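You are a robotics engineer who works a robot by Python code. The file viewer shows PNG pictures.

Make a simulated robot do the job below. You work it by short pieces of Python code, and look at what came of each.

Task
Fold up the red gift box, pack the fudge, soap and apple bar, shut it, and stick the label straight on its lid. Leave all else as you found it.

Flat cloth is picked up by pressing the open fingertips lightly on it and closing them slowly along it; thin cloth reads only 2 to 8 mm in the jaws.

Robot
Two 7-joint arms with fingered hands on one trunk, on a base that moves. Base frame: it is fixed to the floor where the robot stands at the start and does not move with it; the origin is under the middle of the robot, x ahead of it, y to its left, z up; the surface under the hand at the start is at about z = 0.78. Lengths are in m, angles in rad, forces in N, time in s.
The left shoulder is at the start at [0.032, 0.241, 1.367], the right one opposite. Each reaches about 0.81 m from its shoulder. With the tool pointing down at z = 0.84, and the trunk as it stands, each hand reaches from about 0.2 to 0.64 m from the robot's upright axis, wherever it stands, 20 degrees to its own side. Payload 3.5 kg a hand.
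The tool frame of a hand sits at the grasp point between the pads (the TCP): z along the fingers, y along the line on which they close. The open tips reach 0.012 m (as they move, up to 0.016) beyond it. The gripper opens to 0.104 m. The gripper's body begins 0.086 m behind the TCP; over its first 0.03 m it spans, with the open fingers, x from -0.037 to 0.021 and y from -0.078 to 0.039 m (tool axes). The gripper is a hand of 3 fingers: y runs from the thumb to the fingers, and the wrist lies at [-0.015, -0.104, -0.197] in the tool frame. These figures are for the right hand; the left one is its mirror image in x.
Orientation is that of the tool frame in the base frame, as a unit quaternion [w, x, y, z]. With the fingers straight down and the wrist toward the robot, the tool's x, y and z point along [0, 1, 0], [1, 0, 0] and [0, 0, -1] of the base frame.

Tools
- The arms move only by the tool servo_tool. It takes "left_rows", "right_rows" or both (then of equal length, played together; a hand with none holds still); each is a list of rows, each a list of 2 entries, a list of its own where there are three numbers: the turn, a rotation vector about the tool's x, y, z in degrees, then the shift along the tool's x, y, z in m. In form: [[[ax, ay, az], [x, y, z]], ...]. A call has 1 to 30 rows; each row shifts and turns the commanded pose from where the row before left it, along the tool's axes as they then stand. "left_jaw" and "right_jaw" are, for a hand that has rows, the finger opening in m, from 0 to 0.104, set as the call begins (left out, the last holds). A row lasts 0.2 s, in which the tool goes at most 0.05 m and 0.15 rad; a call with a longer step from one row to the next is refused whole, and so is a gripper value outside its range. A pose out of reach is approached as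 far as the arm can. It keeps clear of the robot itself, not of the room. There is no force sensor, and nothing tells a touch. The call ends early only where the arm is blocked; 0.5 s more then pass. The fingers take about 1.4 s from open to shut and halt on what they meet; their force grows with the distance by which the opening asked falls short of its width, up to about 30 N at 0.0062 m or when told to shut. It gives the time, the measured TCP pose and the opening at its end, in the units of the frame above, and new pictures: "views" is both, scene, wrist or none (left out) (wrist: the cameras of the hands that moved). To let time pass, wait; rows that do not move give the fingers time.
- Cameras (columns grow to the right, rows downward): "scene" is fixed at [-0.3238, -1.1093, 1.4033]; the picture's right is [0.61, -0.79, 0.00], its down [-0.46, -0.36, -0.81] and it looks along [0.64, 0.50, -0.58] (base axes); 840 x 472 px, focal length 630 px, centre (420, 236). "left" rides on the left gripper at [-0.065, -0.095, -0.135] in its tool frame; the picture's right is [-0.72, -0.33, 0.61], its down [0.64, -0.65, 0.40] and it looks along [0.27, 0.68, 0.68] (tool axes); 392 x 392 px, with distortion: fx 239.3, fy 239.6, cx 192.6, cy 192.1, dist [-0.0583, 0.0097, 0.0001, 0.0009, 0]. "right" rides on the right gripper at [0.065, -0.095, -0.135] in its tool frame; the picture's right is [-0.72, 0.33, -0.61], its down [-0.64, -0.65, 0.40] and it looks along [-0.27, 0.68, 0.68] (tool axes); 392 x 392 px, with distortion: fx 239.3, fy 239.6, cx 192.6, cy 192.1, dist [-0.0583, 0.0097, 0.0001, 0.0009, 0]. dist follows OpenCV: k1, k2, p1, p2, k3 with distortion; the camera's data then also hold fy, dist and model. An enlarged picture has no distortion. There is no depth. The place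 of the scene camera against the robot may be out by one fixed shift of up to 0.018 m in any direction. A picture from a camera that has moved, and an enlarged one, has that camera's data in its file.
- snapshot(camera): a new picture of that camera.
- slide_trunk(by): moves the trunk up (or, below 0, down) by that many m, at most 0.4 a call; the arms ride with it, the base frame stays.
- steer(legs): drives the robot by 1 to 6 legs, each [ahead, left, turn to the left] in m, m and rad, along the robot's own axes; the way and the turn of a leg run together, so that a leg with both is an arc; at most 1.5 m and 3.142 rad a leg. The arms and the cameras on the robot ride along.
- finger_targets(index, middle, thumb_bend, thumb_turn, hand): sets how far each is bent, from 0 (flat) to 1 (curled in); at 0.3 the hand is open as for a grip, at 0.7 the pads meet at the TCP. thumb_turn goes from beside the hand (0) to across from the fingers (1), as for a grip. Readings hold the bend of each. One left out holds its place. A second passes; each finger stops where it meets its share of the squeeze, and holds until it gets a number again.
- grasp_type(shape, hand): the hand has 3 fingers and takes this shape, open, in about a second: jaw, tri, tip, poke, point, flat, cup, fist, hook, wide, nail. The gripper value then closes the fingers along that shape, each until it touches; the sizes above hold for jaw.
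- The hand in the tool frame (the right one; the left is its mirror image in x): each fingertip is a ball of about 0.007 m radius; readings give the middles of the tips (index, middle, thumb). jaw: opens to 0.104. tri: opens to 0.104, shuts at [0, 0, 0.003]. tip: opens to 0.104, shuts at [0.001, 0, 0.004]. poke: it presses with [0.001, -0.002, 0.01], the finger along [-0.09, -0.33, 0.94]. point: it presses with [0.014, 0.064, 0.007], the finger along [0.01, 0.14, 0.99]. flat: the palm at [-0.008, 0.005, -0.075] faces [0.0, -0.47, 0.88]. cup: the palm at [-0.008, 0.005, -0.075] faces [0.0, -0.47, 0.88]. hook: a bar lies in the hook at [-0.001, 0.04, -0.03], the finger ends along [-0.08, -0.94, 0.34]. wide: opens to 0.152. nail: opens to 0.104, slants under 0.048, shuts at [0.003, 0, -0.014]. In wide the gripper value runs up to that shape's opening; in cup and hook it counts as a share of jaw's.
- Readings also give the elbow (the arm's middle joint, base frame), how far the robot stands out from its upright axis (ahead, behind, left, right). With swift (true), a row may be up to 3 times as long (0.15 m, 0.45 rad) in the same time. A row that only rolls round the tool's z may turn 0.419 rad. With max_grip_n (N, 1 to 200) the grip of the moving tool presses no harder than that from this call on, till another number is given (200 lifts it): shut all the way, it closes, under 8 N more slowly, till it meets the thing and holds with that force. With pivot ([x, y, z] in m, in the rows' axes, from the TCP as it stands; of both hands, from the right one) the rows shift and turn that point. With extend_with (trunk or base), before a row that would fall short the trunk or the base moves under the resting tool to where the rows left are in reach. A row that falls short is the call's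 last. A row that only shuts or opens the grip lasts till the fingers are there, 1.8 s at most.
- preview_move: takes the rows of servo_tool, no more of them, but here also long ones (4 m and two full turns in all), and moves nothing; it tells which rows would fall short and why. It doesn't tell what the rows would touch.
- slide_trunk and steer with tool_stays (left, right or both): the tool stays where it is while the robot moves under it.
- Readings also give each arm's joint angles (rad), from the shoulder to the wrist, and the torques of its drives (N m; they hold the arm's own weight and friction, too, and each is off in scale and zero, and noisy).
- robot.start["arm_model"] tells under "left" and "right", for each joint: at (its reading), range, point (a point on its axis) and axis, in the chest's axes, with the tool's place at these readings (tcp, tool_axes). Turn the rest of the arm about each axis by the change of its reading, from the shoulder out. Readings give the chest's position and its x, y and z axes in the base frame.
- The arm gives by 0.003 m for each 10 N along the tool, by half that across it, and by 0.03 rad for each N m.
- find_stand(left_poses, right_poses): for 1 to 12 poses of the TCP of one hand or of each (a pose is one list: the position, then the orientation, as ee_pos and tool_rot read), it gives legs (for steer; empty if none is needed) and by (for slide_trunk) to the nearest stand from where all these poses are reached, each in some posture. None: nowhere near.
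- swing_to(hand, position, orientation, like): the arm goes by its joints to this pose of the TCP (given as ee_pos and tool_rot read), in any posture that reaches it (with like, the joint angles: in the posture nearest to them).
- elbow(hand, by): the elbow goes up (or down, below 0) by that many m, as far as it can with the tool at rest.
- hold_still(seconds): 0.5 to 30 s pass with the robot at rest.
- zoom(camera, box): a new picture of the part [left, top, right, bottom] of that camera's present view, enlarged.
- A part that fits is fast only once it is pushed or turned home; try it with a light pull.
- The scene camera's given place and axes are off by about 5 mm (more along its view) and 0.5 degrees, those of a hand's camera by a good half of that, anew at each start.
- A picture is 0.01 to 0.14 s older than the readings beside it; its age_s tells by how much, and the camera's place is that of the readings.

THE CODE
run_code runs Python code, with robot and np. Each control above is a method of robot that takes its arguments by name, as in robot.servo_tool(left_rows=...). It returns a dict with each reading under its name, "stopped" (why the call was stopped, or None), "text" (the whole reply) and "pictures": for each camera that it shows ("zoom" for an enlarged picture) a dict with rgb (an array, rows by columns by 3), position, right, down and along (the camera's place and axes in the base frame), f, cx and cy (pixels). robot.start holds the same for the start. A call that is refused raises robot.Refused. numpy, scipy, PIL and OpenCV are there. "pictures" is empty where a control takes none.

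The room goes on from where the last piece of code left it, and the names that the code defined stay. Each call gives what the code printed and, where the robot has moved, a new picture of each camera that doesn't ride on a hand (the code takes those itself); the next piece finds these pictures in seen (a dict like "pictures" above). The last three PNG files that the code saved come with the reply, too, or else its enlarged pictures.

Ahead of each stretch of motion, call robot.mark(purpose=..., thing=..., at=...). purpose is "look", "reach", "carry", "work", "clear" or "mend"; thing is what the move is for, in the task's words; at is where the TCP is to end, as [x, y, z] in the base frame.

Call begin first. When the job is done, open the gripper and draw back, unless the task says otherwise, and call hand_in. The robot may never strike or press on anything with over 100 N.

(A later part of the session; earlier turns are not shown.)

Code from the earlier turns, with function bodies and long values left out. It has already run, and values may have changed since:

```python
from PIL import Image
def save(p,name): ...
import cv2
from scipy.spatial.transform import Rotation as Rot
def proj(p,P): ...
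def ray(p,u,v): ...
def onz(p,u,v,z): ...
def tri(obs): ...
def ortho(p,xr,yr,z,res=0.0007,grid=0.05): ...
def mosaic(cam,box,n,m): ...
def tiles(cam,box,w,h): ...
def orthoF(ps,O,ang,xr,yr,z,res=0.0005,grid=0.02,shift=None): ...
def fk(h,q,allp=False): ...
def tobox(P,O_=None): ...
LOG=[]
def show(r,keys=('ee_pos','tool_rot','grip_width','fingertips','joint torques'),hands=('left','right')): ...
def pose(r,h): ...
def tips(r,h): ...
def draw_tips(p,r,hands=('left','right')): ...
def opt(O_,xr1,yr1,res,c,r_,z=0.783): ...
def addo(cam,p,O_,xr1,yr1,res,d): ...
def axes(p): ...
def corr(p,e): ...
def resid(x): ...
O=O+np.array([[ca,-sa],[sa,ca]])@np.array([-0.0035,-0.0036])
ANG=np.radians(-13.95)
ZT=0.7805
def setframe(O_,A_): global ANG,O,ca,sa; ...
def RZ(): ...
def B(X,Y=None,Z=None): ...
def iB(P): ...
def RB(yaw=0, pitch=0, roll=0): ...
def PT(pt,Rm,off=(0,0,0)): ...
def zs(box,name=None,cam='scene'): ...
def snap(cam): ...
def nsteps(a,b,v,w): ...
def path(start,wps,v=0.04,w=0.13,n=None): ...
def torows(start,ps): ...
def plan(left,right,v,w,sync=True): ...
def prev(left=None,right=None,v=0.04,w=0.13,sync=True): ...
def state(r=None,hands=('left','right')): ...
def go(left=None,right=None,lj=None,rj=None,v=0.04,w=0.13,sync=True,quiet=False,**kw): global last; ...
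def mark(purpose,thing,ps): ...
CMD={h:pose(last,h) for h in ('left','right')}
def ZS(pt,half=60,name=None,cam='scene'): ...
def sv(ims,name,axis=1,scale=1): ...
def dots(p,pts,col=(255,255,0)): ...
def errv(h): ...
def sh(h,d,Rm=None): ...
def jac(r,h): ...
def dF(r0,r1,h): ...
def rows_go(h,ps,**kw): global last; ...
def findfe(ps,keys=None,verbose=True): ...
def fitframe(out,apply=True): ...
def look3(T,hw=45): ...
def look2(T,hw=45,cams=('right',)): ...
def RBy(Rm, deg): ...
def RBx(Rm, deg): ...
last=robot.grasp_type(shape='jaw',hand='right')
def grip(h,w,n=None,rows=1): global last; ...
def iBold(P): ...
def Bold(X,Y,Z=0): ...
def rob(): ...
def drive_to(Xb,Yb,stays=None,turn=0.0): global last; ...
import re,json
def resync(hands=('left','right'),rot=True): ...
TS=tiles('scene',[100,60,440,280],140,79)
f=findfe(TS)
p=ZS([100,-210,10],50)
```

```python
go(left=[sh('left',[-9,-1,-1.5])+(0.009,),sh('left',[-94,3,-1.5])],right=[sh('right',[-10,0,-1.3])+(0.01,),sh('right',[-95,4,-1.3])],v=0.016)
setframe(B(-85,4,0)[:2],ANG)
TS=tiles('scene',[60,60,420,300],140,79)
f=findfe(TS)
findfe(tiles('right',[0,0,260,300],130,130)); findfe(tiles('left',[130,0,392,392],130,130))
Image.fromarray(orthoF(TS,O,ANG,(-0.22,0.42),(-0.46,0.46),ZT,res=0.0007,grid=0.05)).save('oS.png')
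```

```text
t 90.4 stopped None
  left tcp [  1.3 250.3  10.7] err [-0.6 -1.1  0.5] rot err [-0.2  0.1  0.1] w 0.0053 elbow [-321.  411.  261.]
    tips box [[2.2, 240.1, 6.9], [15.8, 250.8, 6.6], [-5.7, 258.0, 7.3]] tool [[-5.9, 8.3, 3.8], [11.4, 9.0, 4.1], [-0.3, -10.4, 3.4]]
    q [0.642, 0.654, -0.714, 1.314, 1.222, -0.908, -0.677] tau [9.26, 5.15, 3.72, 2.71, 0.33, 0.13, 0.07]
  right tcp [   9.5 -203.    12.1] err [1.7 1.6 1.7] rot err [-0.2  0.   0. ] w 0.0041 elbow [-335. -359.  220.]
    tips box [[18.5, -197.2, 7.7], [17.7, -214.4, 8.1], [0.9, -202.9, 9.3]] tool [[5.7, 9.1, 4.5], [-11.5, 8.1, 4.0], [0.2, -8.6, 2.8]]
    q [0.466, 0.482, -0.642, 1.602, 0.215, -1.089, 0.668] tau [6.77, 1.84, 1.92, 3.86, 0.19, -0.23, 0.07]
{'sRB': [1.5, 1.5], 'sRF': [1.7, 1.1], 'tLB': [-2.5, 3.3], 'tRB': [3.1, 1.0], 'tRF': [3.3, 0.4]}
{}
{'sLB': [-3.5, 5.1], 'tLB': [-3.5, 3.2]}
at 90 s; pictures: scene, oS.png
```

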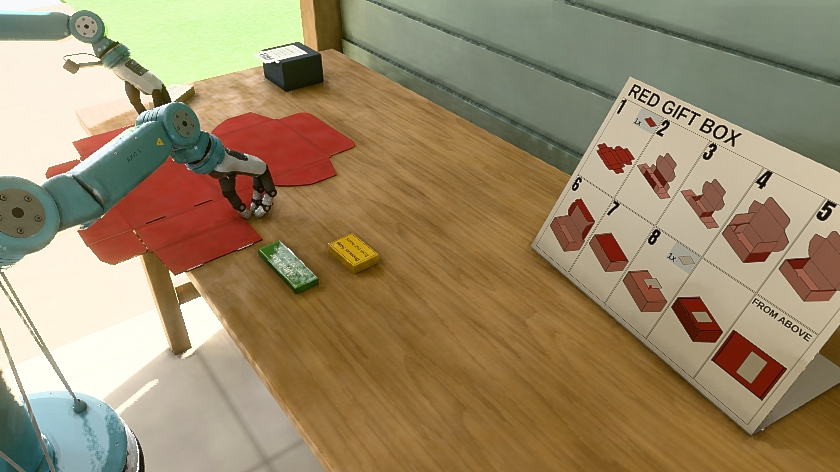

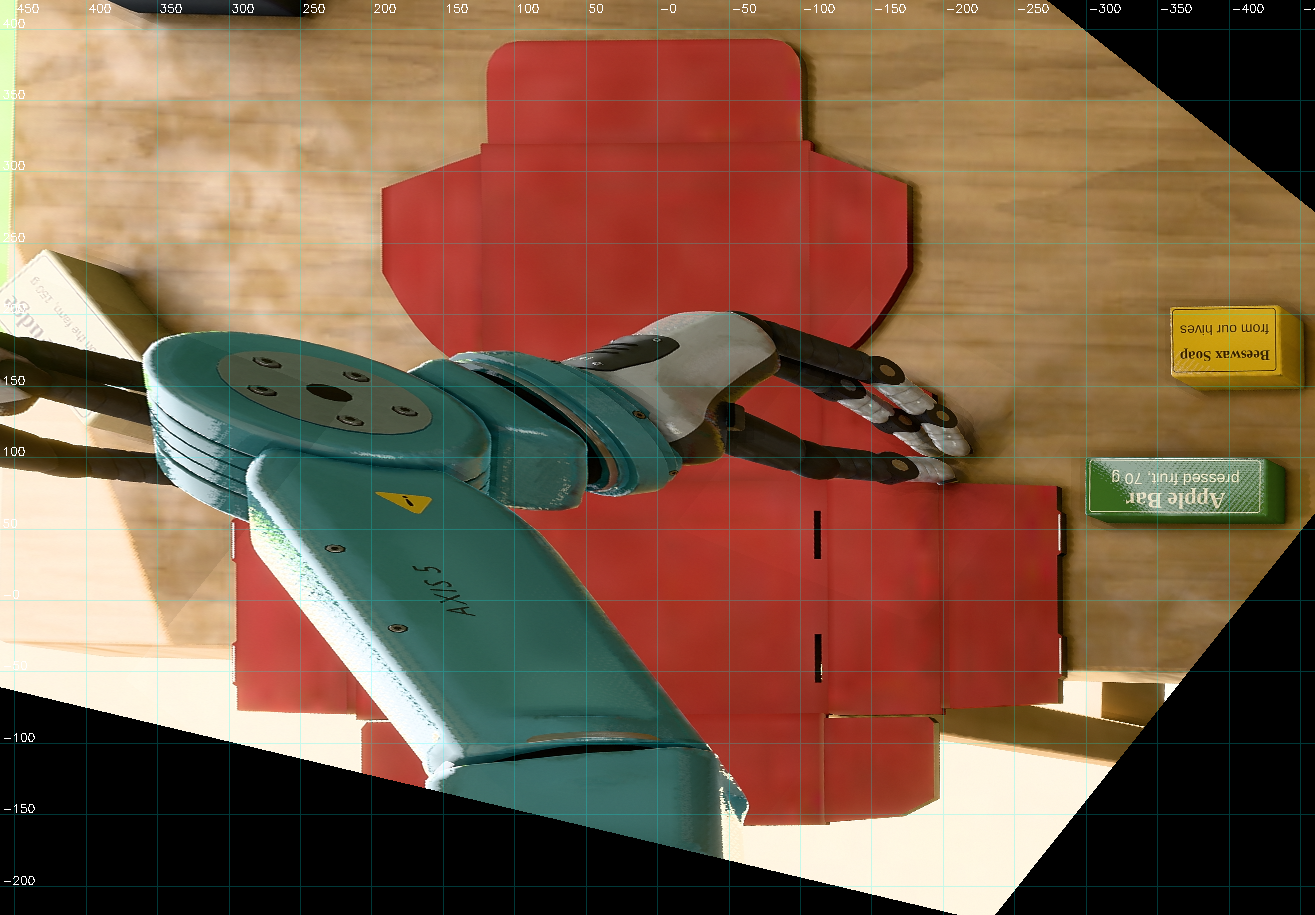

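```python
f['tLB']=(f['tLB'][0],f['tLB'][1]-2.2); fitframe(f); print(rob())
T70=np.array([0.2,-43.0,2.9])
Rw=RB(20,38)
def fw(t,s=64,off=8.5,Y=-95):
    t=np.radians(t); return [-81-s*np.cos(t)-off*np.sin(t),Y,1.5+s*np.sin(t)-off*np.cos(t)]
Lh=PT([10,40,8.0],RB(-90))
Lw=[sh('left',[4,0,22]),PT([10,55,38],RB(-87)),PT([10,40,20],RB(-90))+(0.02,),Lh+(0.006,)]
Rw_=[sh('right',[3,-3,30]),PT([-160,-115,45],RB(18,32),T70),PT([-174,-95,10],Rw,T70),PT([-173,-95,-8],Rw,T70)+(0.015,)]
prev(left=Lw,right=Rw_+[PT([-150,-95,-6],Rw,T70)]+[PT(fw(t),Rw,T70) for t in range(20,121,20)])
```

```text
shift [0.4 0.9] turn 0.55 res 0.6
(array([-428.,   -1.]), np.float64(0.2))
15 rows: every row is in reach
left fingertips at the last pose, as now bent (base frame): [[0.198, -0.058, 0.785], [0.214, -0.063, 0.785], [0.208, -0.042, 0.786]]
right fingertips at the last pose, as now bent (base frame): [[0.149, -0.157, 0.873], [0.151, -0.174, 0.873], [0.135, -0.165, 0.863]]
at 90 s; pictures: scene
```

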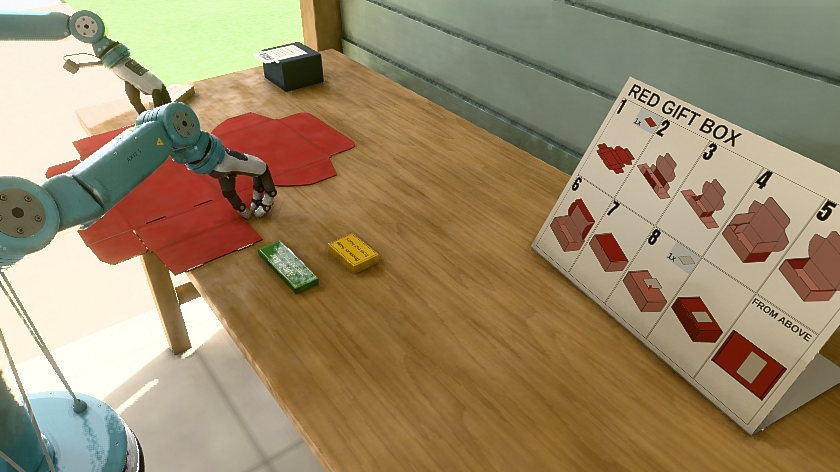

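```python
Lh=PT([10,28,8.0],RB(-90))
Lw=[sh('left',[4,0,22]),PT([10,45,38],RB(-87)),PT([10,28,20],RB(-90))+(0.02,),Lh+(0.006,)]
mark('reach','red gift box front wall',Rw_[-1])
go(left=Lw,right=Rw_,lj=0.06,rj=0.07)
look2(iB(tips(last,'right'))[2]+[15,0,8],70,('right','left'))
```

```text
t 93.1 stopped None
  left tcp [ 8.4 26.8 14.3] err [-1.6 -1.2  6.3] rot err [-0.2  0.3 -0.1] w 0.0605 elbow [-187.  313.  244.]
    tips box [[2.2, -10.7, 10.7], [19.4, -8.8, 11.0], [7.8, 66.3, 11.5]] tool [[-6.3, 37.5, 3.7], [10.9, 35.6, 3.5], [-0.6, -39.5, 2.7]]
    q [0.75, 0.316, -0.974, 1.346, 1.203, -1.105, -0.934] tau [7.4, 1.48, 1.21, 0.55, -0.61, 0.08, -0.09]
  right tcp [-143.4  -83.7   20.2] err [-0.6  0.5 -0.6] rot err [-0.1  0.  -0.1] w 0.0699 elbow [-511. -349.  216.]
    tips box [[-111.8, -65.9, 43.2], [-106.5, -82.0, 43.0], [-173.5, -94.9, -8.8]] tool [[5.9, 42.4, 4.0], [-11.0, 41.8, 3.8], [-0.1, -43.2, 3.0]]
    q [-0.496, 0.414, -0.634, 1.988, -1.644, -0.398, 1.691] tau [-1.77, 0.51, -0.02, 6.11, -0.17, -0.03, 0.15]
at 93 s; pictures: scene, c1.png
```

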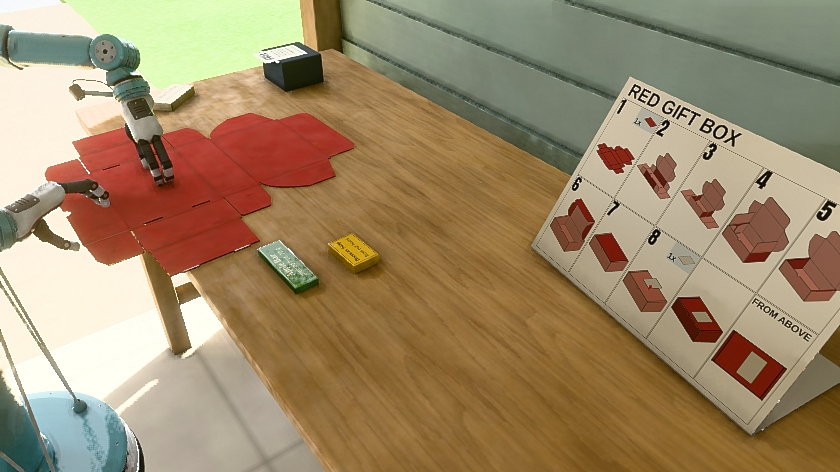

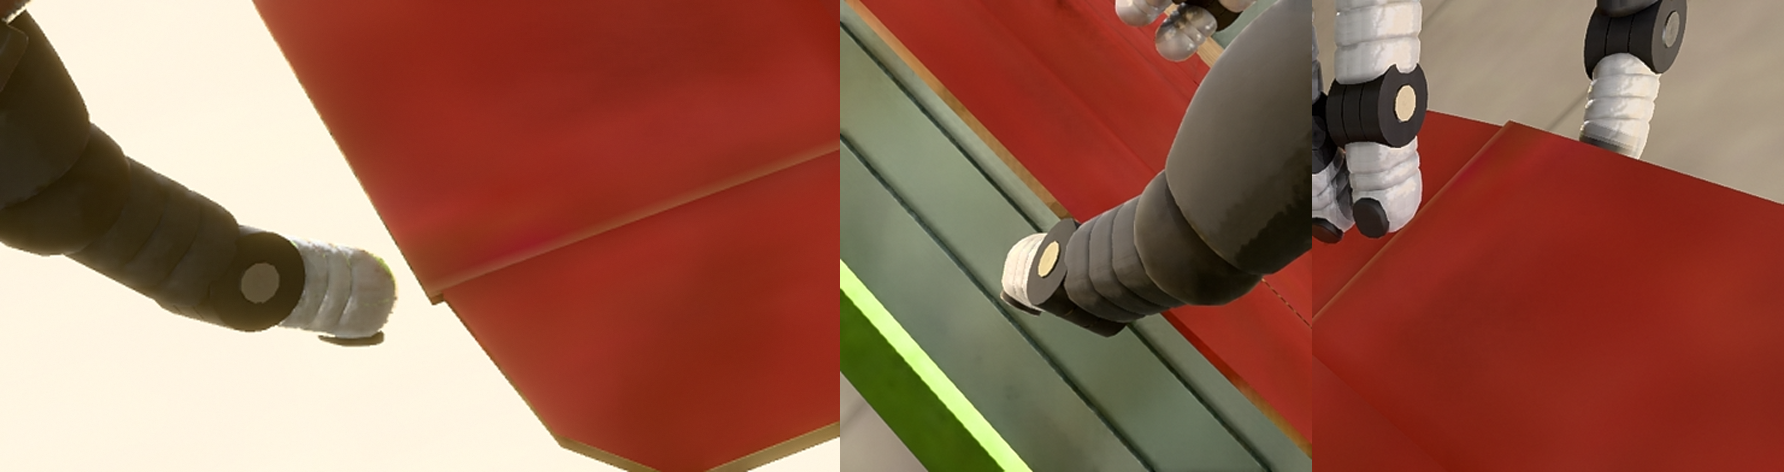

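```python
r0=last
end=PT(fw(110),Rw,T70)
mark('work','red gift box front wall',end)
go(right=[PT([-152,-95,-7],Rw,T70)]+[PT(fw(t),Rw,T70) for t in (20,38,56,74,92,110)],v=0.014)
print(dF(r0,last,'right'),dF(r0,last,'left'))
look2([-70,-110,45],110,('right','left'))
```

```text
t 95.8 stopped None
  right tcp [-37.8 -85.3  93.4] err [-0.9 -1.1  0.1] rot err [ 0.3  0.1 -0.2] w 0.0683 elbow [-415. -371.  195.]
    tips box [[-6.1, -67.4, 116.2], [-0.8, -83.4, 115.9], [-66.3, -95.3, 65.5]] tool [[5.9, 42.4, 4.0], [-11.0, 41.8, 3.8], [0.5, -41.0, 3.6]]
    q [-0.133, 0.508, -0.696, 2.149, -0.735, -0.583, 1.004] tau [4.16, 0.03, 1.72, 6.87, -0.43, 0.73, 0.21]
[-14.   -6.8   1.2] [ 4.5 -0.4 -2.1]
at 96 s; pictures: scene, c1.png
```

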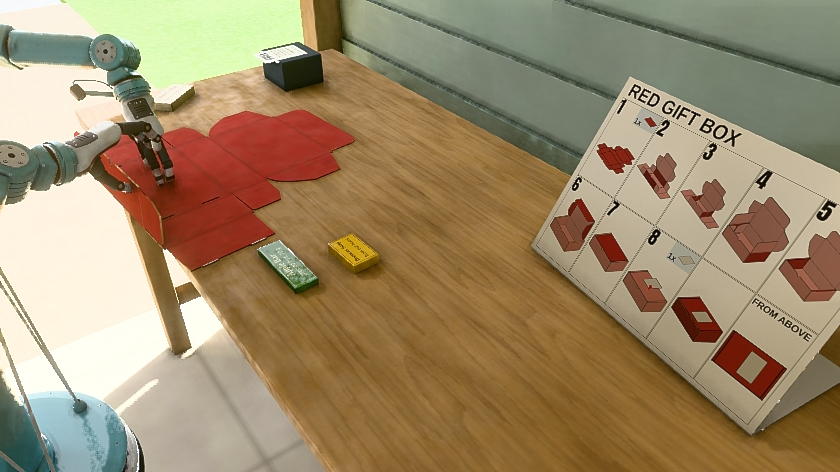

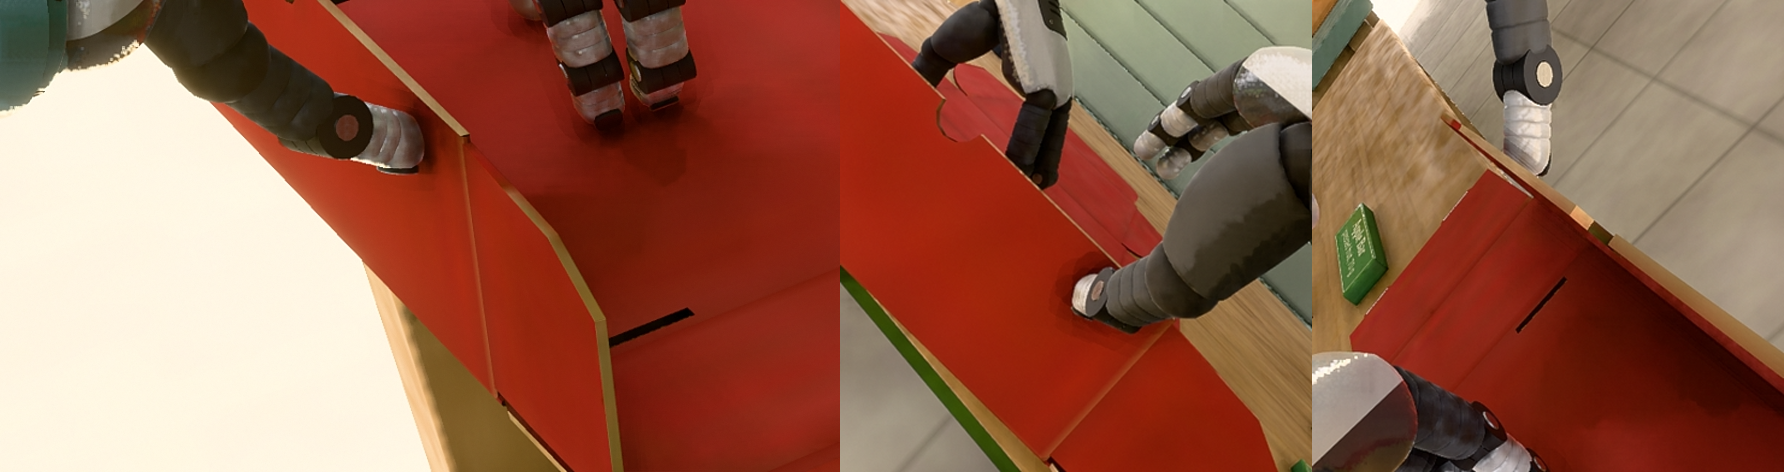

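```python
def Rax(ax,deg): return Rot.from_rotvec(np.array(ax,float)*np.radians(deg)).as_matrix()
def Tm(ax,deg,pt):
    T=np.eye(4); T[:3,:3]=Rax(ax,deg); T[:3,3]=np.array(pt,float)-T[:3,:3]@np.array(pt,float); return T
HZ=1.4
A0=dict(f=0,b=0,lid=0,tuck=0,efL=0,efR=0,ebL=0,ebR=0,sL=0,sR=0,mL=0,mR=0,iL=0,iR=0,lL=0,lR=0)
def model(**kw):
    a=dict(A0); a.update(kw); Pn={}
    Pn['floor']=(np.eye(4),[(-81,-125),(81,-125),(81,125),(-81,125)])
    Tf=Tm([0,1,0],a['f'],[-81,0,HZ]); Tb=Tm([0,-1,0],a['b'],[81,0,HZ]); Tl=Tb@Tm([0,-1,0],a['lid'],[159,0,HZ])
    Pn['f']=(Tf,[(-81,-122),(-158.5,-122),(-158.5,-11),(-148,0),(-158.5,11),(-158.5,122),(-81,122)])
    Pn['b']=(Tb,[(81,-122),(159,-122),(159,122),(81,122)])
    Pn['lid']=(Tl,[(159,-114),(317,-114),(317,114),(159,114)])
    Pn['tuck']=(Tl@Tm([0,-1,0],a['tuck'],[317,0,HZ]),[(317,-109),(369,-109),(383,-103),(389,-89),(389,89),(383,103),(369,109),(317,109)])
    for n,s_ in (('L',1),('R',-1)):
        ear=[(84,122),(84,195),(88,199),(140,199),(152.5,175),(155.5,122)]
        Pn['ef'+n]=(Tf@Tm([s_,0,0],a['ef'+n],[0,122*s_,HZ]),[(-x,y*s_) for x,y in ear])
        Pn['eb'+n]=(Tb@Tm([s_,0,0],a['eb'+n],[0,122*s_,HZ]),[(x,y*s_) for x,y in ear])
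        Pn['l'+n]=(Tl@Tm([s_,0,0],a['l'+n],[0,114*s_,HZ]),[(x,y*s_) for x,y in [(161,114),(162,123),(168,137),(185,157),(227,182),(286,182),(310,114)]])
        Ts=Tm([s_,0,0],a['s'+n],[0,125*s_,HZ]); Tt=Ts@Tm([s_,0,0],a['m'+n],[0,203*s_,HZ]); Ti=Tt@Tm([s_,0,0],a['i'+n],[0,209.5*s_,HZ])
        Pn['s'+n]=(Ts,[(-82,125*s_),(-82,203*s_),(82,203*s_),(82,125*s_)])
        Pn['m'+n]=(Tt,[(-78,203*s_),(-78,209.5*s_),(78,209.5*s_),(78,203*s_)])
        Pn['i'+n]=(Ti,[(x,y*s_) for x,y in [(-78,209.5),(-75,285),(-58,285),(-57,288),(-29,288),(-28,285),(28,285),(29,288),(57,288),(58,285),(75,285),(78,209.5)]])
    return Pn
def mp(k,x,y,z=HZ,**kw):
    a=dict(AN); a.update(kw); return (model(**a)[k][0]@[x,y,z,1])[:3]
def wire(p,only=None,col=(0,255,0),**kw):
    a=dict(AN); a.update(kw); im=p['rgb'].copy(); ov=im.copy()
    for k,(T,pl) in model(**a).items():
        if only and k not in only: continue
        V=np.array([(T@[x,y,HZ,1])[:3] for x,y in pl+pl[:1]]); V=np.vstack([np.linspace(u,v_,8) for u,v_ in zip(V[:-1],V[1:])])
        uv=proj(p,B(V)); ok=(np.abs(uv)<3000).all(1)
        if p.get('dist') is not None: ok&=((B(V)-p['position'])@p['along'])/np.linalg.norm(B(V)-p['position'],axis=1)>0.55
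        for i in range(len(V)-1):
            if ok[i] and ok[i+1]: cv2.line(ov,tuple(np.round(uv[i]*8).astype(int).tolist()),tuple(np.round(uv[i+1]*8).astype(int).tolist()),col,1,cv2.LINE_AA,3)
    return cv2.addWeighted(ov,.6,im,.4,0)
def fitang(key,k,xy,obs,rng=(-30,200),z=HZ,**kw):
    ts=np.arange(rng[0],rng[1],0.5); e=[]
    for t in ts:
        kk=dict(kw); kk[key]=t; X=B(mp(k,xy[0],xy[1],z,**kk)); e.append(sum(np.linalg.norm(np.cross(ray(p,u,v),X-p['position']))**2 for p,u,v in obs))
    i=int(np.argmin(e)); print(key,ts[i],'miss mm',round(np.sqrt(e[i]/len(obs))*1000,1)); return ts[i]
AN=dict(A0)
TS=tiles('scene',[60,90,380,300],140,79)
f=findfe(TS)
Image.fromarray(orthoF(TS,O,ANG,(-0.22,0.42),(-0.36,0.36),ZT+.003,res=0.0007,grid=0.05)).save('oS.png')
```

```text
{'sRB': [14.0, 0.6], 'tRB': [24.0, 0.3], 'tRF': [24.1, -4.6]}
at 96 s; pictures: oS.png
```

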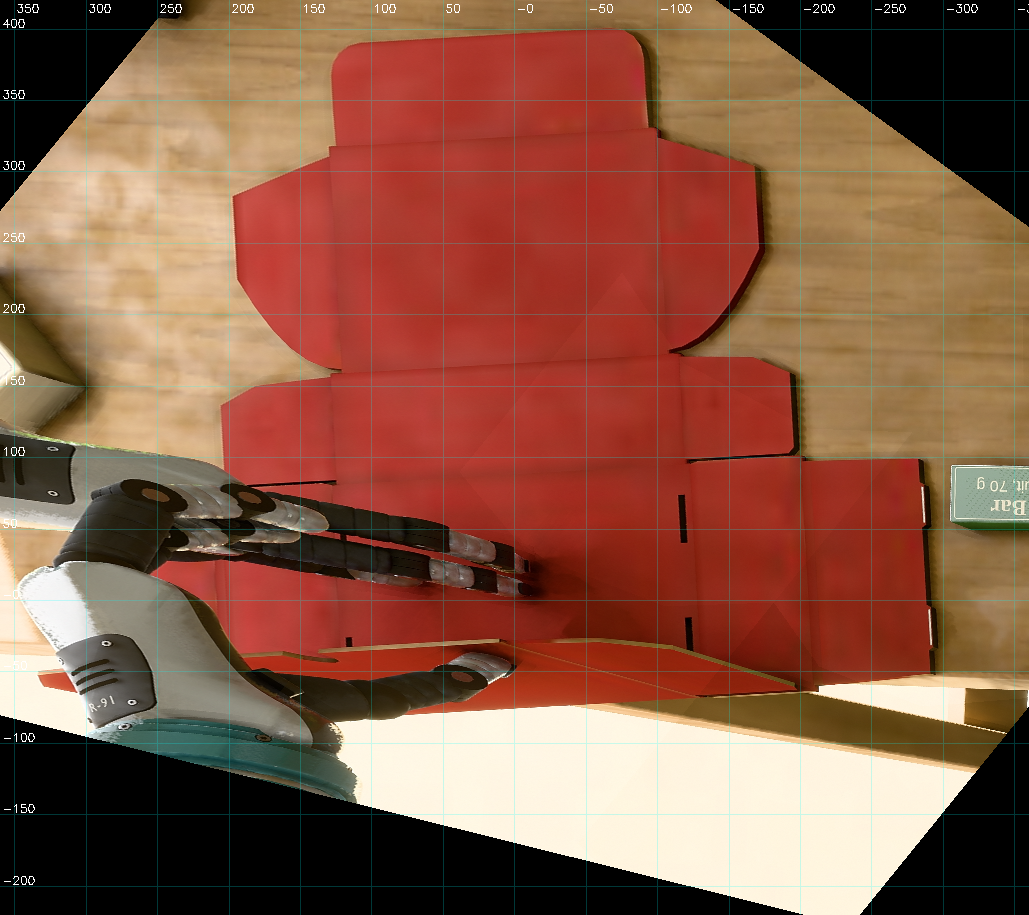

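```python
fitframe(f); state()
AN['f']=98
p=ZS([-60,-110,35],130); q=snap('left'); q2=snap('right')
sv([wire(p)],'c1.png'); sv([wire(q),wire(q2)],'c2.png',scale=1.8)
```

```text
shift [ 7.1 -2.5] turn 3.4 res 0.4
t 95.8 stopped None
  left tcp [ 7.  29.8 14. ] err [ 2.3 -0.5  6. ] rot err [-0.4  0.6 -0.1] w 0.0581 elbow [-177.  326.  244.]
    tips box [[-1.4, -7.3, 10.5], [15.8, -7.0, 10.7], [10.4, 66.3, 10.8]] tool [[-6.3, 37.5, 3.7], [10.9, 36.2, 3.7], [1.2, -36.7, 3.0]]
    q [0.75, 0.316, -0.974, 1.346, 1.203, -1.101, -0.939] tau [5.57, 1.12, 0.85, 0.95, 0.19, -0.6, 0.12]
  right tcp [-49.7 -80.1  93.4] err [-1.  -1.1  0.1] rot err [ 0.3  0.1 -0.2] w 0.0683 elbow [-443. -343.  196.]
    tips box [[-16.9, -64.0, 116.2], [-12.6, -80.3, 115.9], [-78.8, -88.4, 65.5]] tool [[5.9, 42.4, 4.0], [-11.0, 41.8, 3.8], [0.5, -41.0, 3.6]]
    q [-0.133, 0.508, -0.696, 2.149, -0.735, -0.583, 1.004] tau [4.16, 0.03, 1.72, 6.87, -0.43, 0.73, 0.21]
at 96 s; pictures: c1.png, c2.png
```

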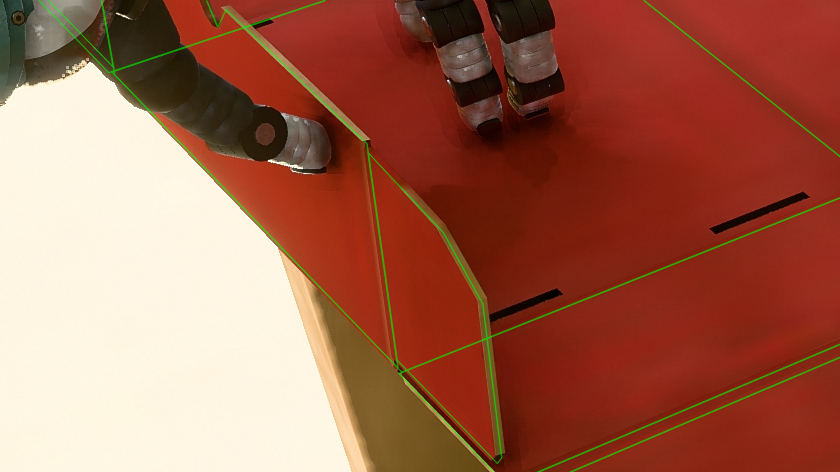

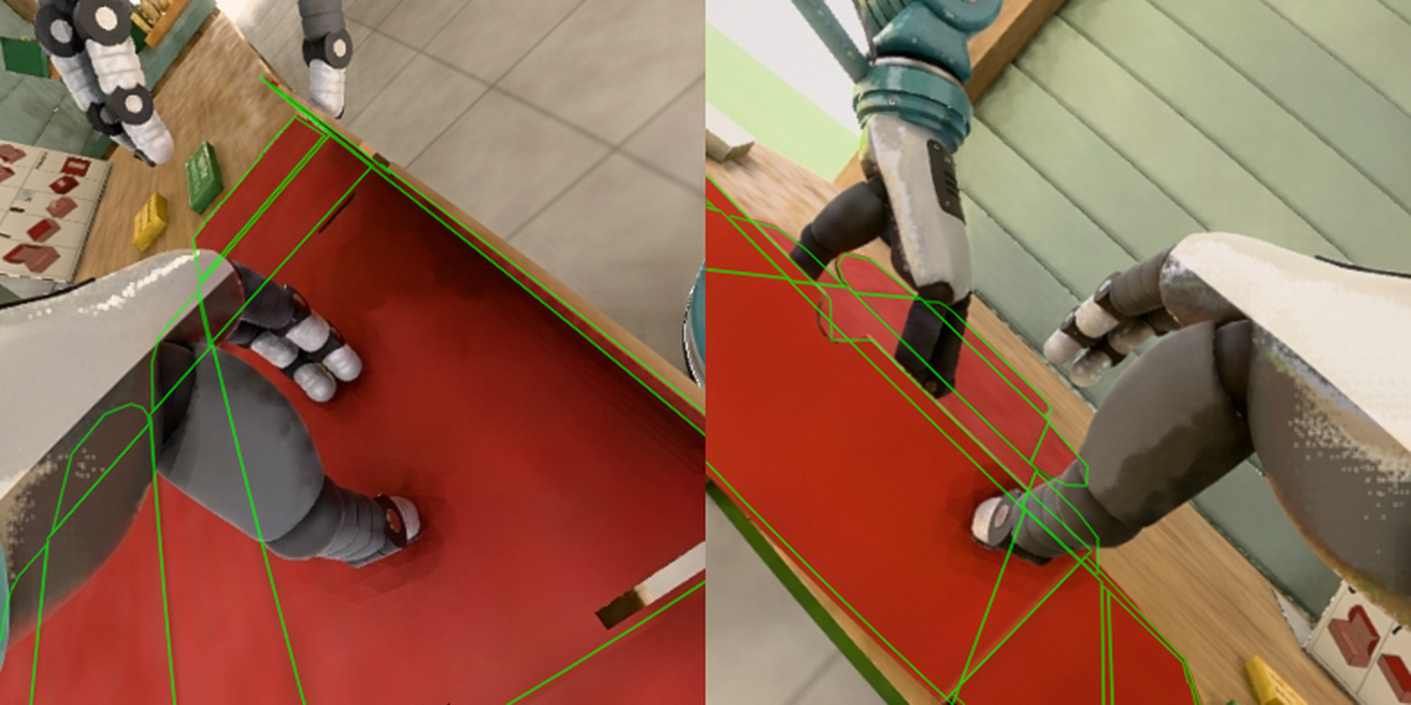

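```python
r0=last
mark('clear','red gift box front wall',sh('right',[-38,20,-5]))
go(right=[sh('right',[-38,20,-5])],v=0.012)
print(dF(r0,last,'right'),dF(r0,last,'left'))
p=ZS([-60,-110,35],130); q=snap('left')
sv([wire(p,f=80)],'c1.png'); sv([wire(q,f=80)],'c2.png',scale=1.8)
```

```text
t 97.1 stopped None
  right tcp [-87.2 -61.   90.1] err [-0.5 -2.   1.8] rot err [-0.   0.1 -0.1] w 0.074 elbow [-480. -327.  194.]
    tips box [[-54.6, -45.0, 113.1], [-50.3, -61.4, 112.9], [-116.8, -69.2, 60.7]] tool [[5.9, 42.4, 4.0], [-11.0, 41.8, 3.8], [0.7, -42.3, 4.2]]
    q [-0.253, 0.456, -0.721, 2.182, -0.901, -0.574, 1.038] tau [0.66, -0.42, 0.42, 6.38, -0.46, 0.59, 0.23]
[ 7.8  2.5 -1.4] [-0.9 -1.4 -0.2]
at 97 s; pictures: scene, c1.png, c2.png
```

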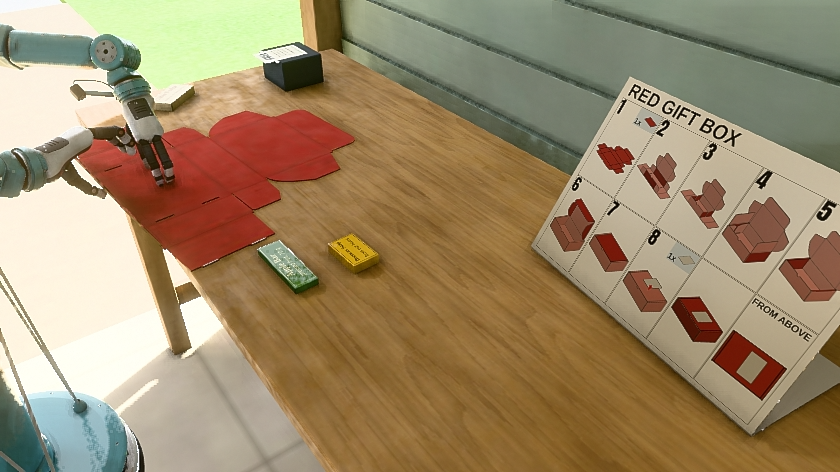

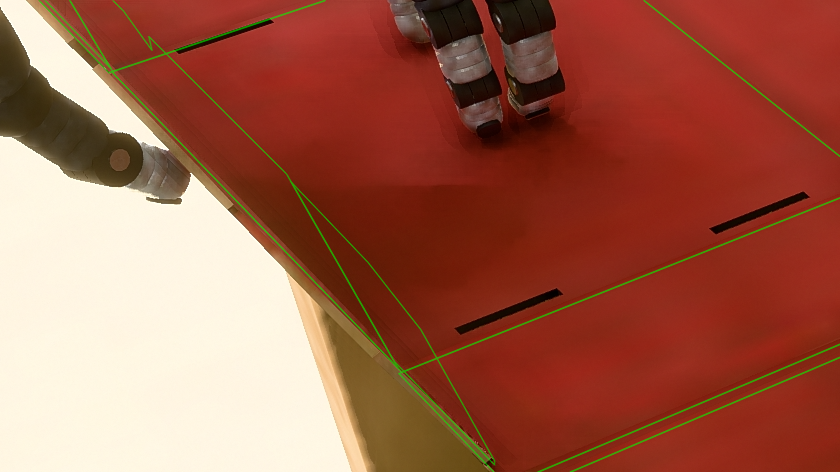

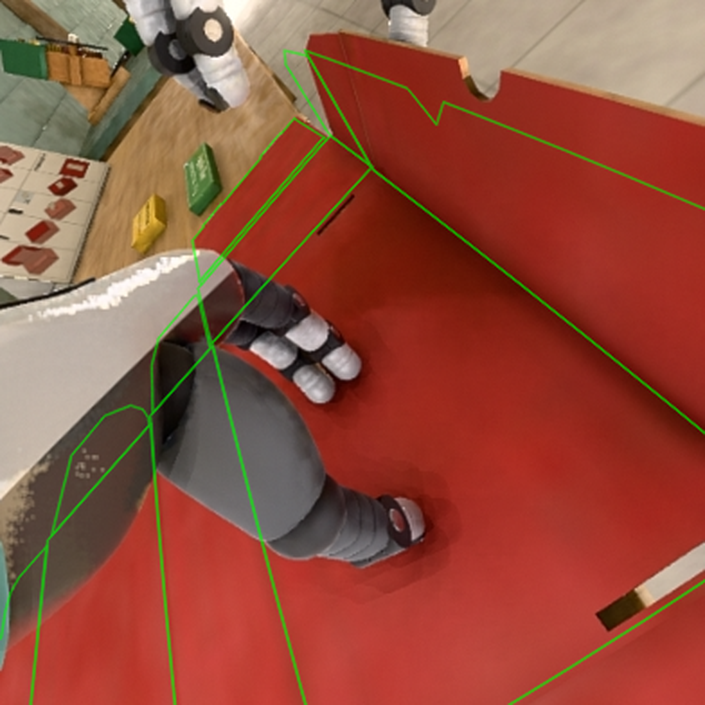

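```python
fitang('f','f',(-158.5,-122),[(p,231,207)])
T=iB(tips(last,'right'))[2]; print(np.degrees(np.arctan2(T[2]-1.4,-81-T[0])+np.arcsin(8.7/np.hypot(T[2]-1.4,81+T[0]))))
look2(T+[5,0,0],30,('right','left'))
```

```text
f 67.0 miss mm 0.8
66.07270989315911
at 97 s; pictures: c1.png
```

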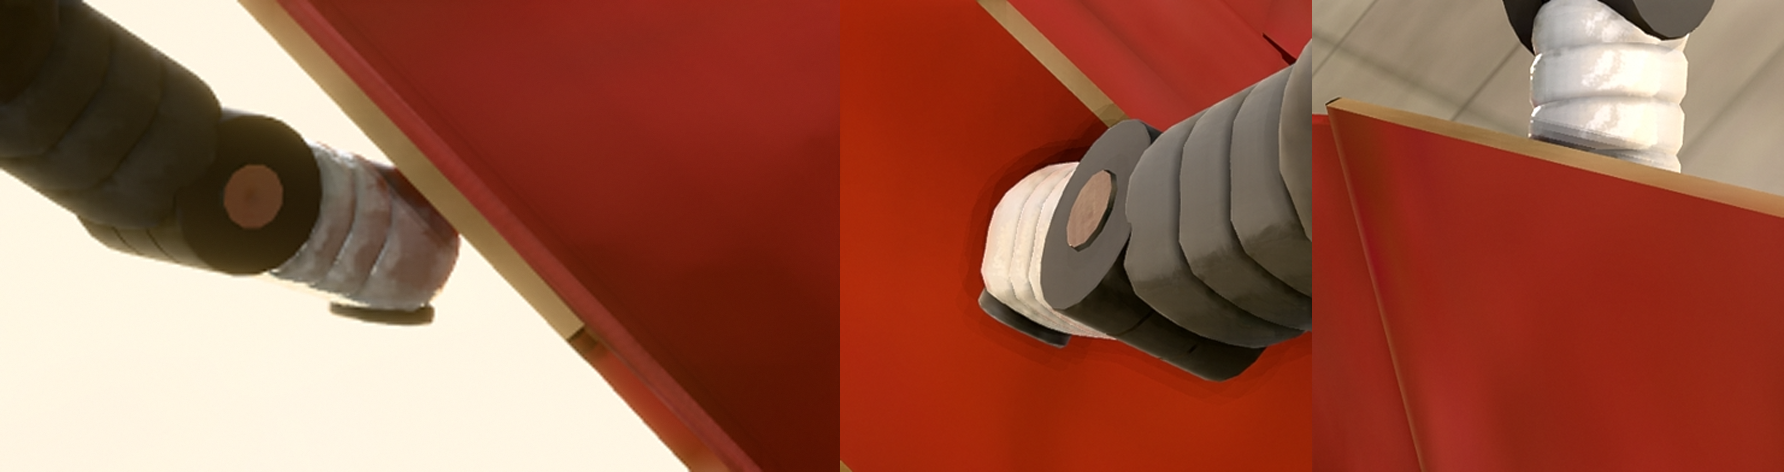

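```python
r0=last
Rw=CMD['right'][1]
go(right=[PT(fw(46,Y=-55),Rw,T70)],v=0.01)
print(dF(r0,last,'right'),dF(r0,last,'left'))
p=ZS([-60,-110,35],130); q=snap('left')
sv([wire(p,f=60)],'c1.png'); sv([wire(q,f=60)],'c2.png',scale=1.8)
```

```text
t 98.2 stopped None
  right tcp [-100.3  -45.9   70.1] err [ 0.4  0.1 -0.3] rot err [-0.   0.1 -0.1] w 0.0699 elbow [-495. -306.  196.]
    tips box [[-67.7, -29.9, 93.1], [-63.4, -46.3, 92.9], [-131.0, -54.3, 41.7]] tool [[5.9, 42.4, 4.0], [-11.0, 41.8, 3.8], [0.8, -42.6, 2.8]]
    q [-0.314, 0.384, -0.712, 2.112, -1.04, -0.508, 1.103] tau [0.25, -0.21, 0.16, 6.35, -0.22, 0.39, 0.12]
[1.7 0.8 0.4] [-0.1  0.9  0.9]
at 98 s; pictures: scene, c1.png, c2.png
```

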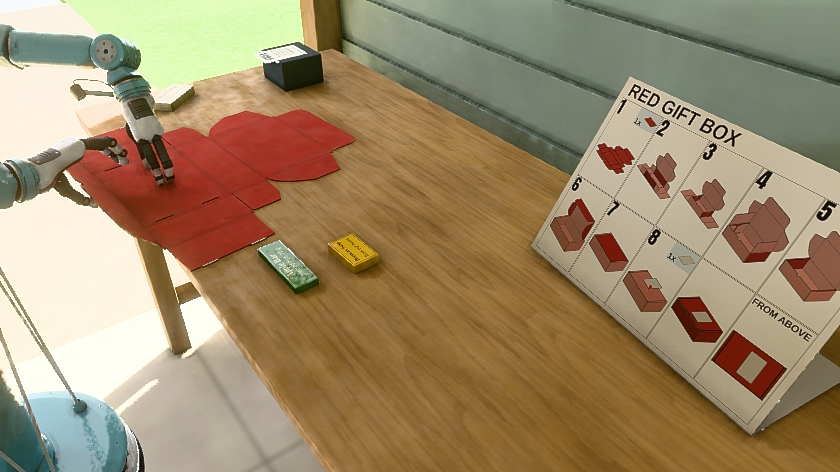

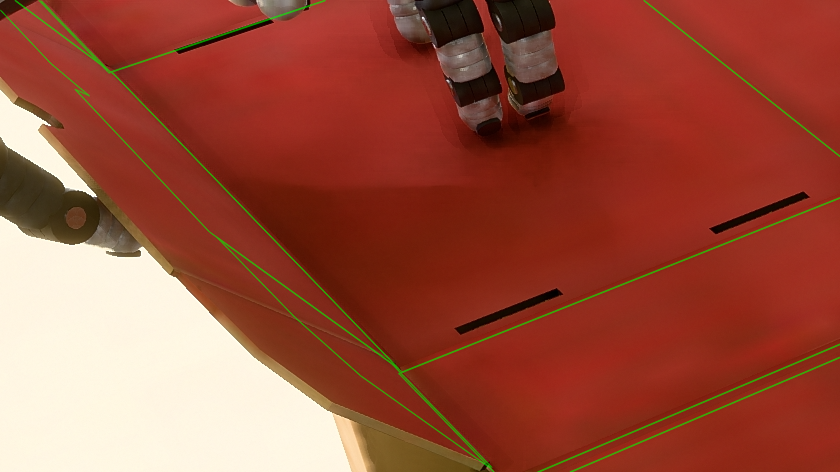

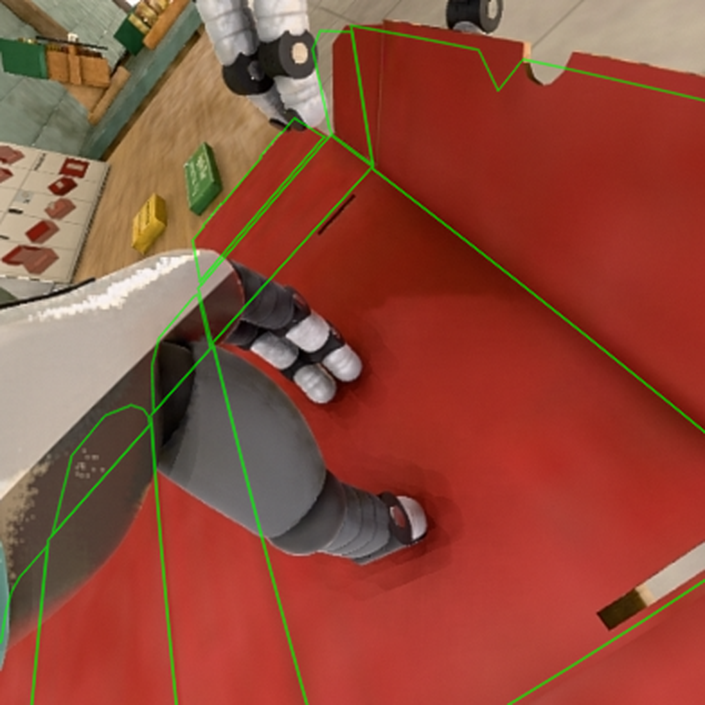

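```python
fitang('f','f',(-158.5,-122),[(p,172,272)])
r0=last
go(right=[PT(fw(28,s=68,Y=-50),Rw,T70),PT(fw(12,s=70,Y=-45),Rw,T70)],v=0.012)
print(dF(r0,last,'right'),dF(r0,last,'left'))
p=ZS([-90,-110,25],130); q=snap('left')
sv([wire(p,f=30)],'c1.png'); sv([wire(q,f=30)],'c2.png',scale=1.8)
```

```text
f 48.5 miss mm 0.7
t 99.5 stopped None
  right tcp [-121.2  -37.3   35.7] err [-0.8 -1.3 -0.8] rot err [-0.  -0.1 -0. ] w 0.0698 elbow [-520. -283.  196.]
    tips box [[-88.5, -21.4, 58.7], [-84.3, -37.8, 58.5], [-151.9, -45.7, 7.3]] tool [[5.9, 42.4, 4.0], [-11.0, 41.8, 3.8], [0.8, -42.6, 2.8]]
    q [-0.398, 0.305, -0.672, 1.988, -1.34, -0.4, 1.333] tau [-0.22, -1.62, -0.34, 5.97, -0.36, 0.3, 0.25]
[ 0.1 -0.3  0.2] [-2.1  3.2  0.4]
at 99 s; pictures: scene, c1.png, c2.png
```

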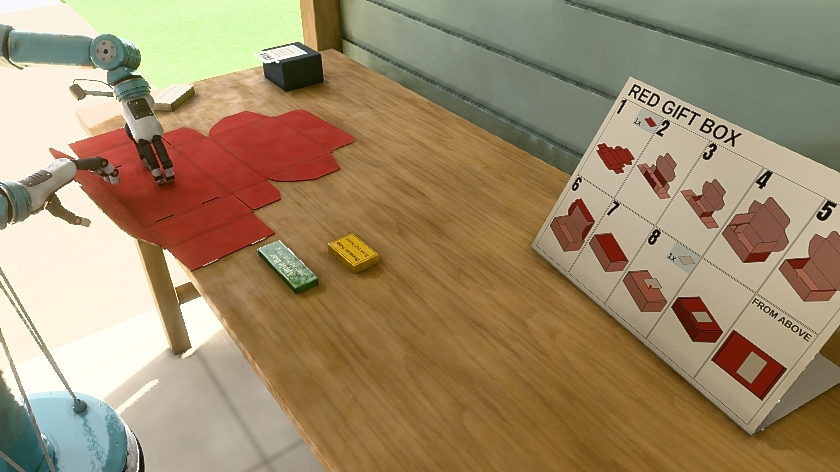

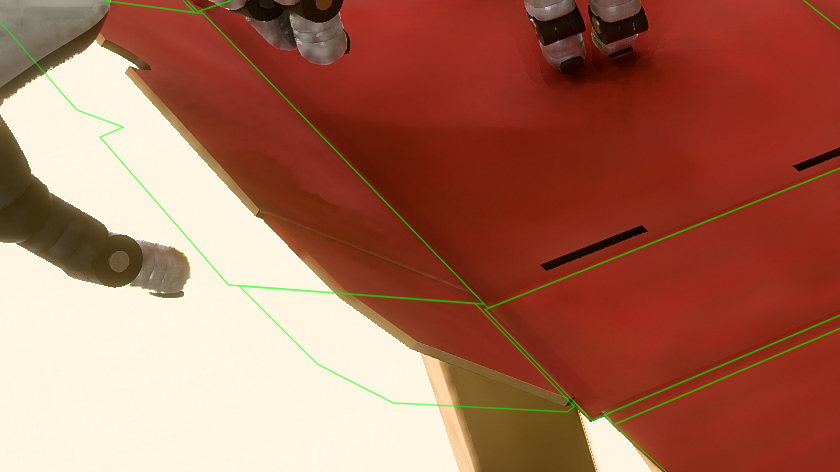

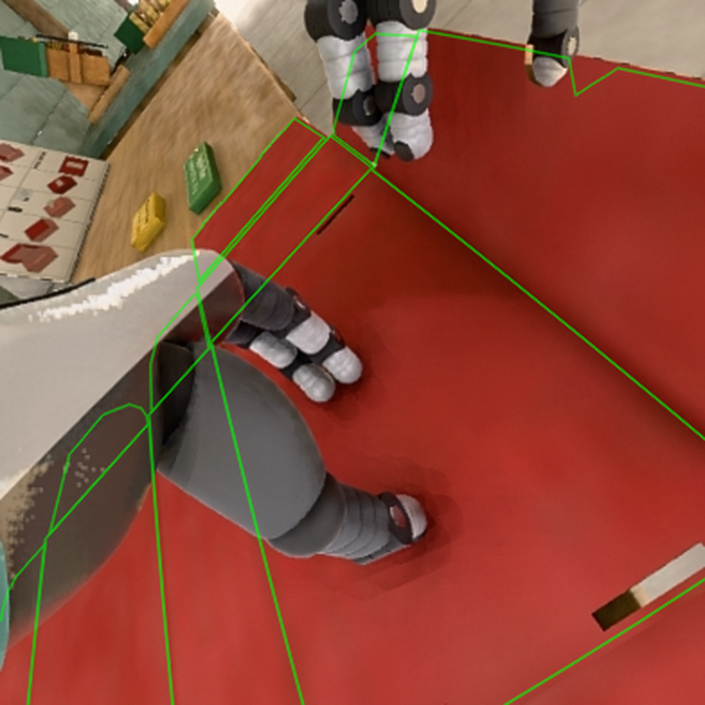

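```python
T30=np.array([0.2,-23.0,3.0])
Lh=PT([46,36,7.0],RB(-90))
mark('work','red gift box front wall',PT(fw(146,Y=-45),RB(8,5),T30))
go(left=[sh('left',[3,0,13]),PT([44,36,21],RB(-90)),Lh+(0.007,)],right=[PT(fw(38,s=65,Y=-45),RB(17,33),T30)],rj=0.03,v=0.02,quiet=True)
r0=last
Rw_=[PT(fw(t,s=65,Y=-45),RB(yw,pp),T30) for t,yw,pp in ((56,16,31),(74,15,28),(92,13,23),(110,11,17),(128,9,11),(146,8,5))]
go(right=Rw_,v=0.016)
print(dF(r0,last,'right'),dF(r0,last,'left')); state(hands=('left',))
f=findfe(tiles('scene',[130,160,300,280],140,79))
p=ZS([-50,-110,25],130); q=snap('left')
sv([wire(p,f=144)],'c1.png'); sv([wire(q,f=144)],'c2.png',scale=1.8)
```

```text
t 103.3 stopped None
  right tcp [-11.6 -40.8  55.2] err [-2.2  1.2  5.3] rot err [0.5 0.3 0. ] w 0.0308 elbow [-321. -261.  177.]
    tips box [[9.2, -32.2, 53.1], [11.9, -49.0, 52.4], [-35.5, -43.7, 50.4]] tool [[5.6, 21.6, 3.8], [-11.4, 21.9, 4.4], [0.4, -24.4, 2.9]]
    q [0.29, 0.209, -0.766, 1.932, -0.122, -1.323, 0.635] tau [7.65, -1.76, 2.45, 3.72, -0.77, 0.88, 0.17]
[-8.4 -0.3  4. ] [ 2.8  1.  -0.2]
t 103.3 stopped None
  left tcp [46.7 35.4 15. ] err [ 0.7 -0.6  8. ] rot err [-0.3  0.3 -0.2] w 0.0582 elbow [-160.  306.  250.]
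    tips box [[41.3, -0.7, 12.1], [57.4, -2.2, 11.7], [45.8, 72.3, 11.4]] tool [[-5.5, 36.0, 3.1], [10.6, 37.6, 3.6], [-0.7, -37.0, 3.4]]
    q [0.819, 0.257, -0.934, 1.154, 1.243, -1.094, -1.011] tau [6.14, 0.18, -0.14, 0.61, -0.41, -0.05, -0.12]
{'sRB': [2.4, -0.0], 'tRB': [3.5, -0.7], 'tRF': [4.2, -1.1]}
at 103 s; pictures: scene, c1.png, c2.png
```

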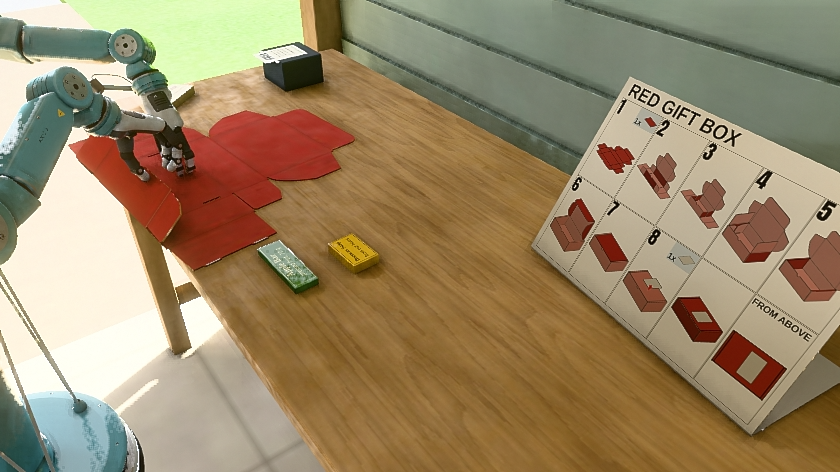

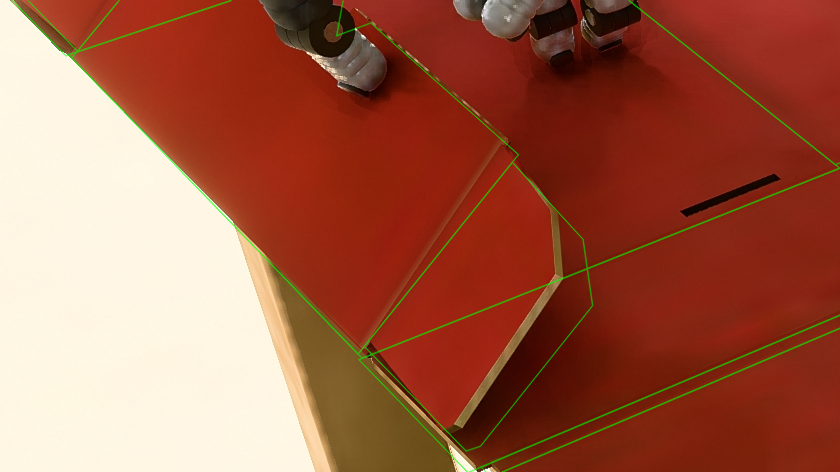

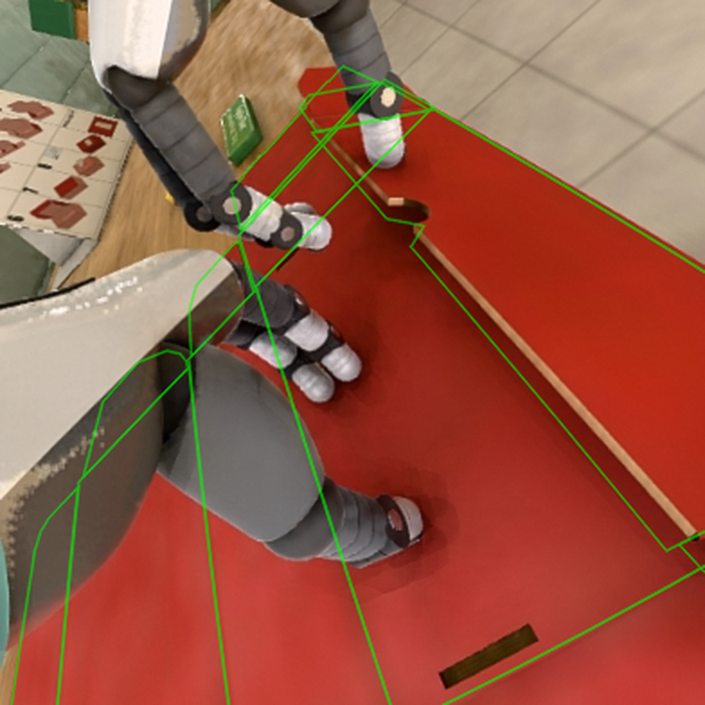

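```python
fitframe(f); fitang('f','f',(-158.5,-122),[(p,508,143)])
r0=last
Rw_=[PT(fw(t,s=67,Y=-47),RB(yw,pp),T30) for t,yw,pp in ((125,9,10),(105,11,16),(85,13,22),(68,14,26))]
mark('clear','red gift box front wall',Rw_[-1])
go(right=Rw_,v=0.022)
print(dF(r0,last,'right'),dF(r0,last,'left'))
p=ZS([-70,-110,35],130); q=snap('left')
sv([wire(p,f=85)],'c1.png'); sv([wire(q,f=85)],'c2.png',scale=1.8)
```

```text
shift [ 1.4 -0.7] turn 0.5 res 0.4
f 138.5 miss mm 0.3
t 104.8 stopped None
  right tcp [-94.8 -44.4  74.5] err [ 0.4 -1.9  1.3] rot err [-0.1  0.2 -0.2] w 0.029 elbow [-444. -321.  184.]
    tips box [[-75.7, -33.8, 80.6], [-71.0, -50.2, 80.2], [-114.2, -50.1, 62.1]] tool [[5.6, 21.6, 3.8], [-11.4, 21.9, 4.4], [-0.7, -23.6, 2.3]]
    q [-0.101, 0.442, -0.857, 2.213, -0.627, -0.899, 0.859] tau [2.49, -0.67, 0.35, 6.07, -0.41, 0.43, 0.1]
[17.4  6.  -9. ] [-0.7 -1.2 -0. ]
at 105 s; pictures: scene, c1.png, c2.png
```

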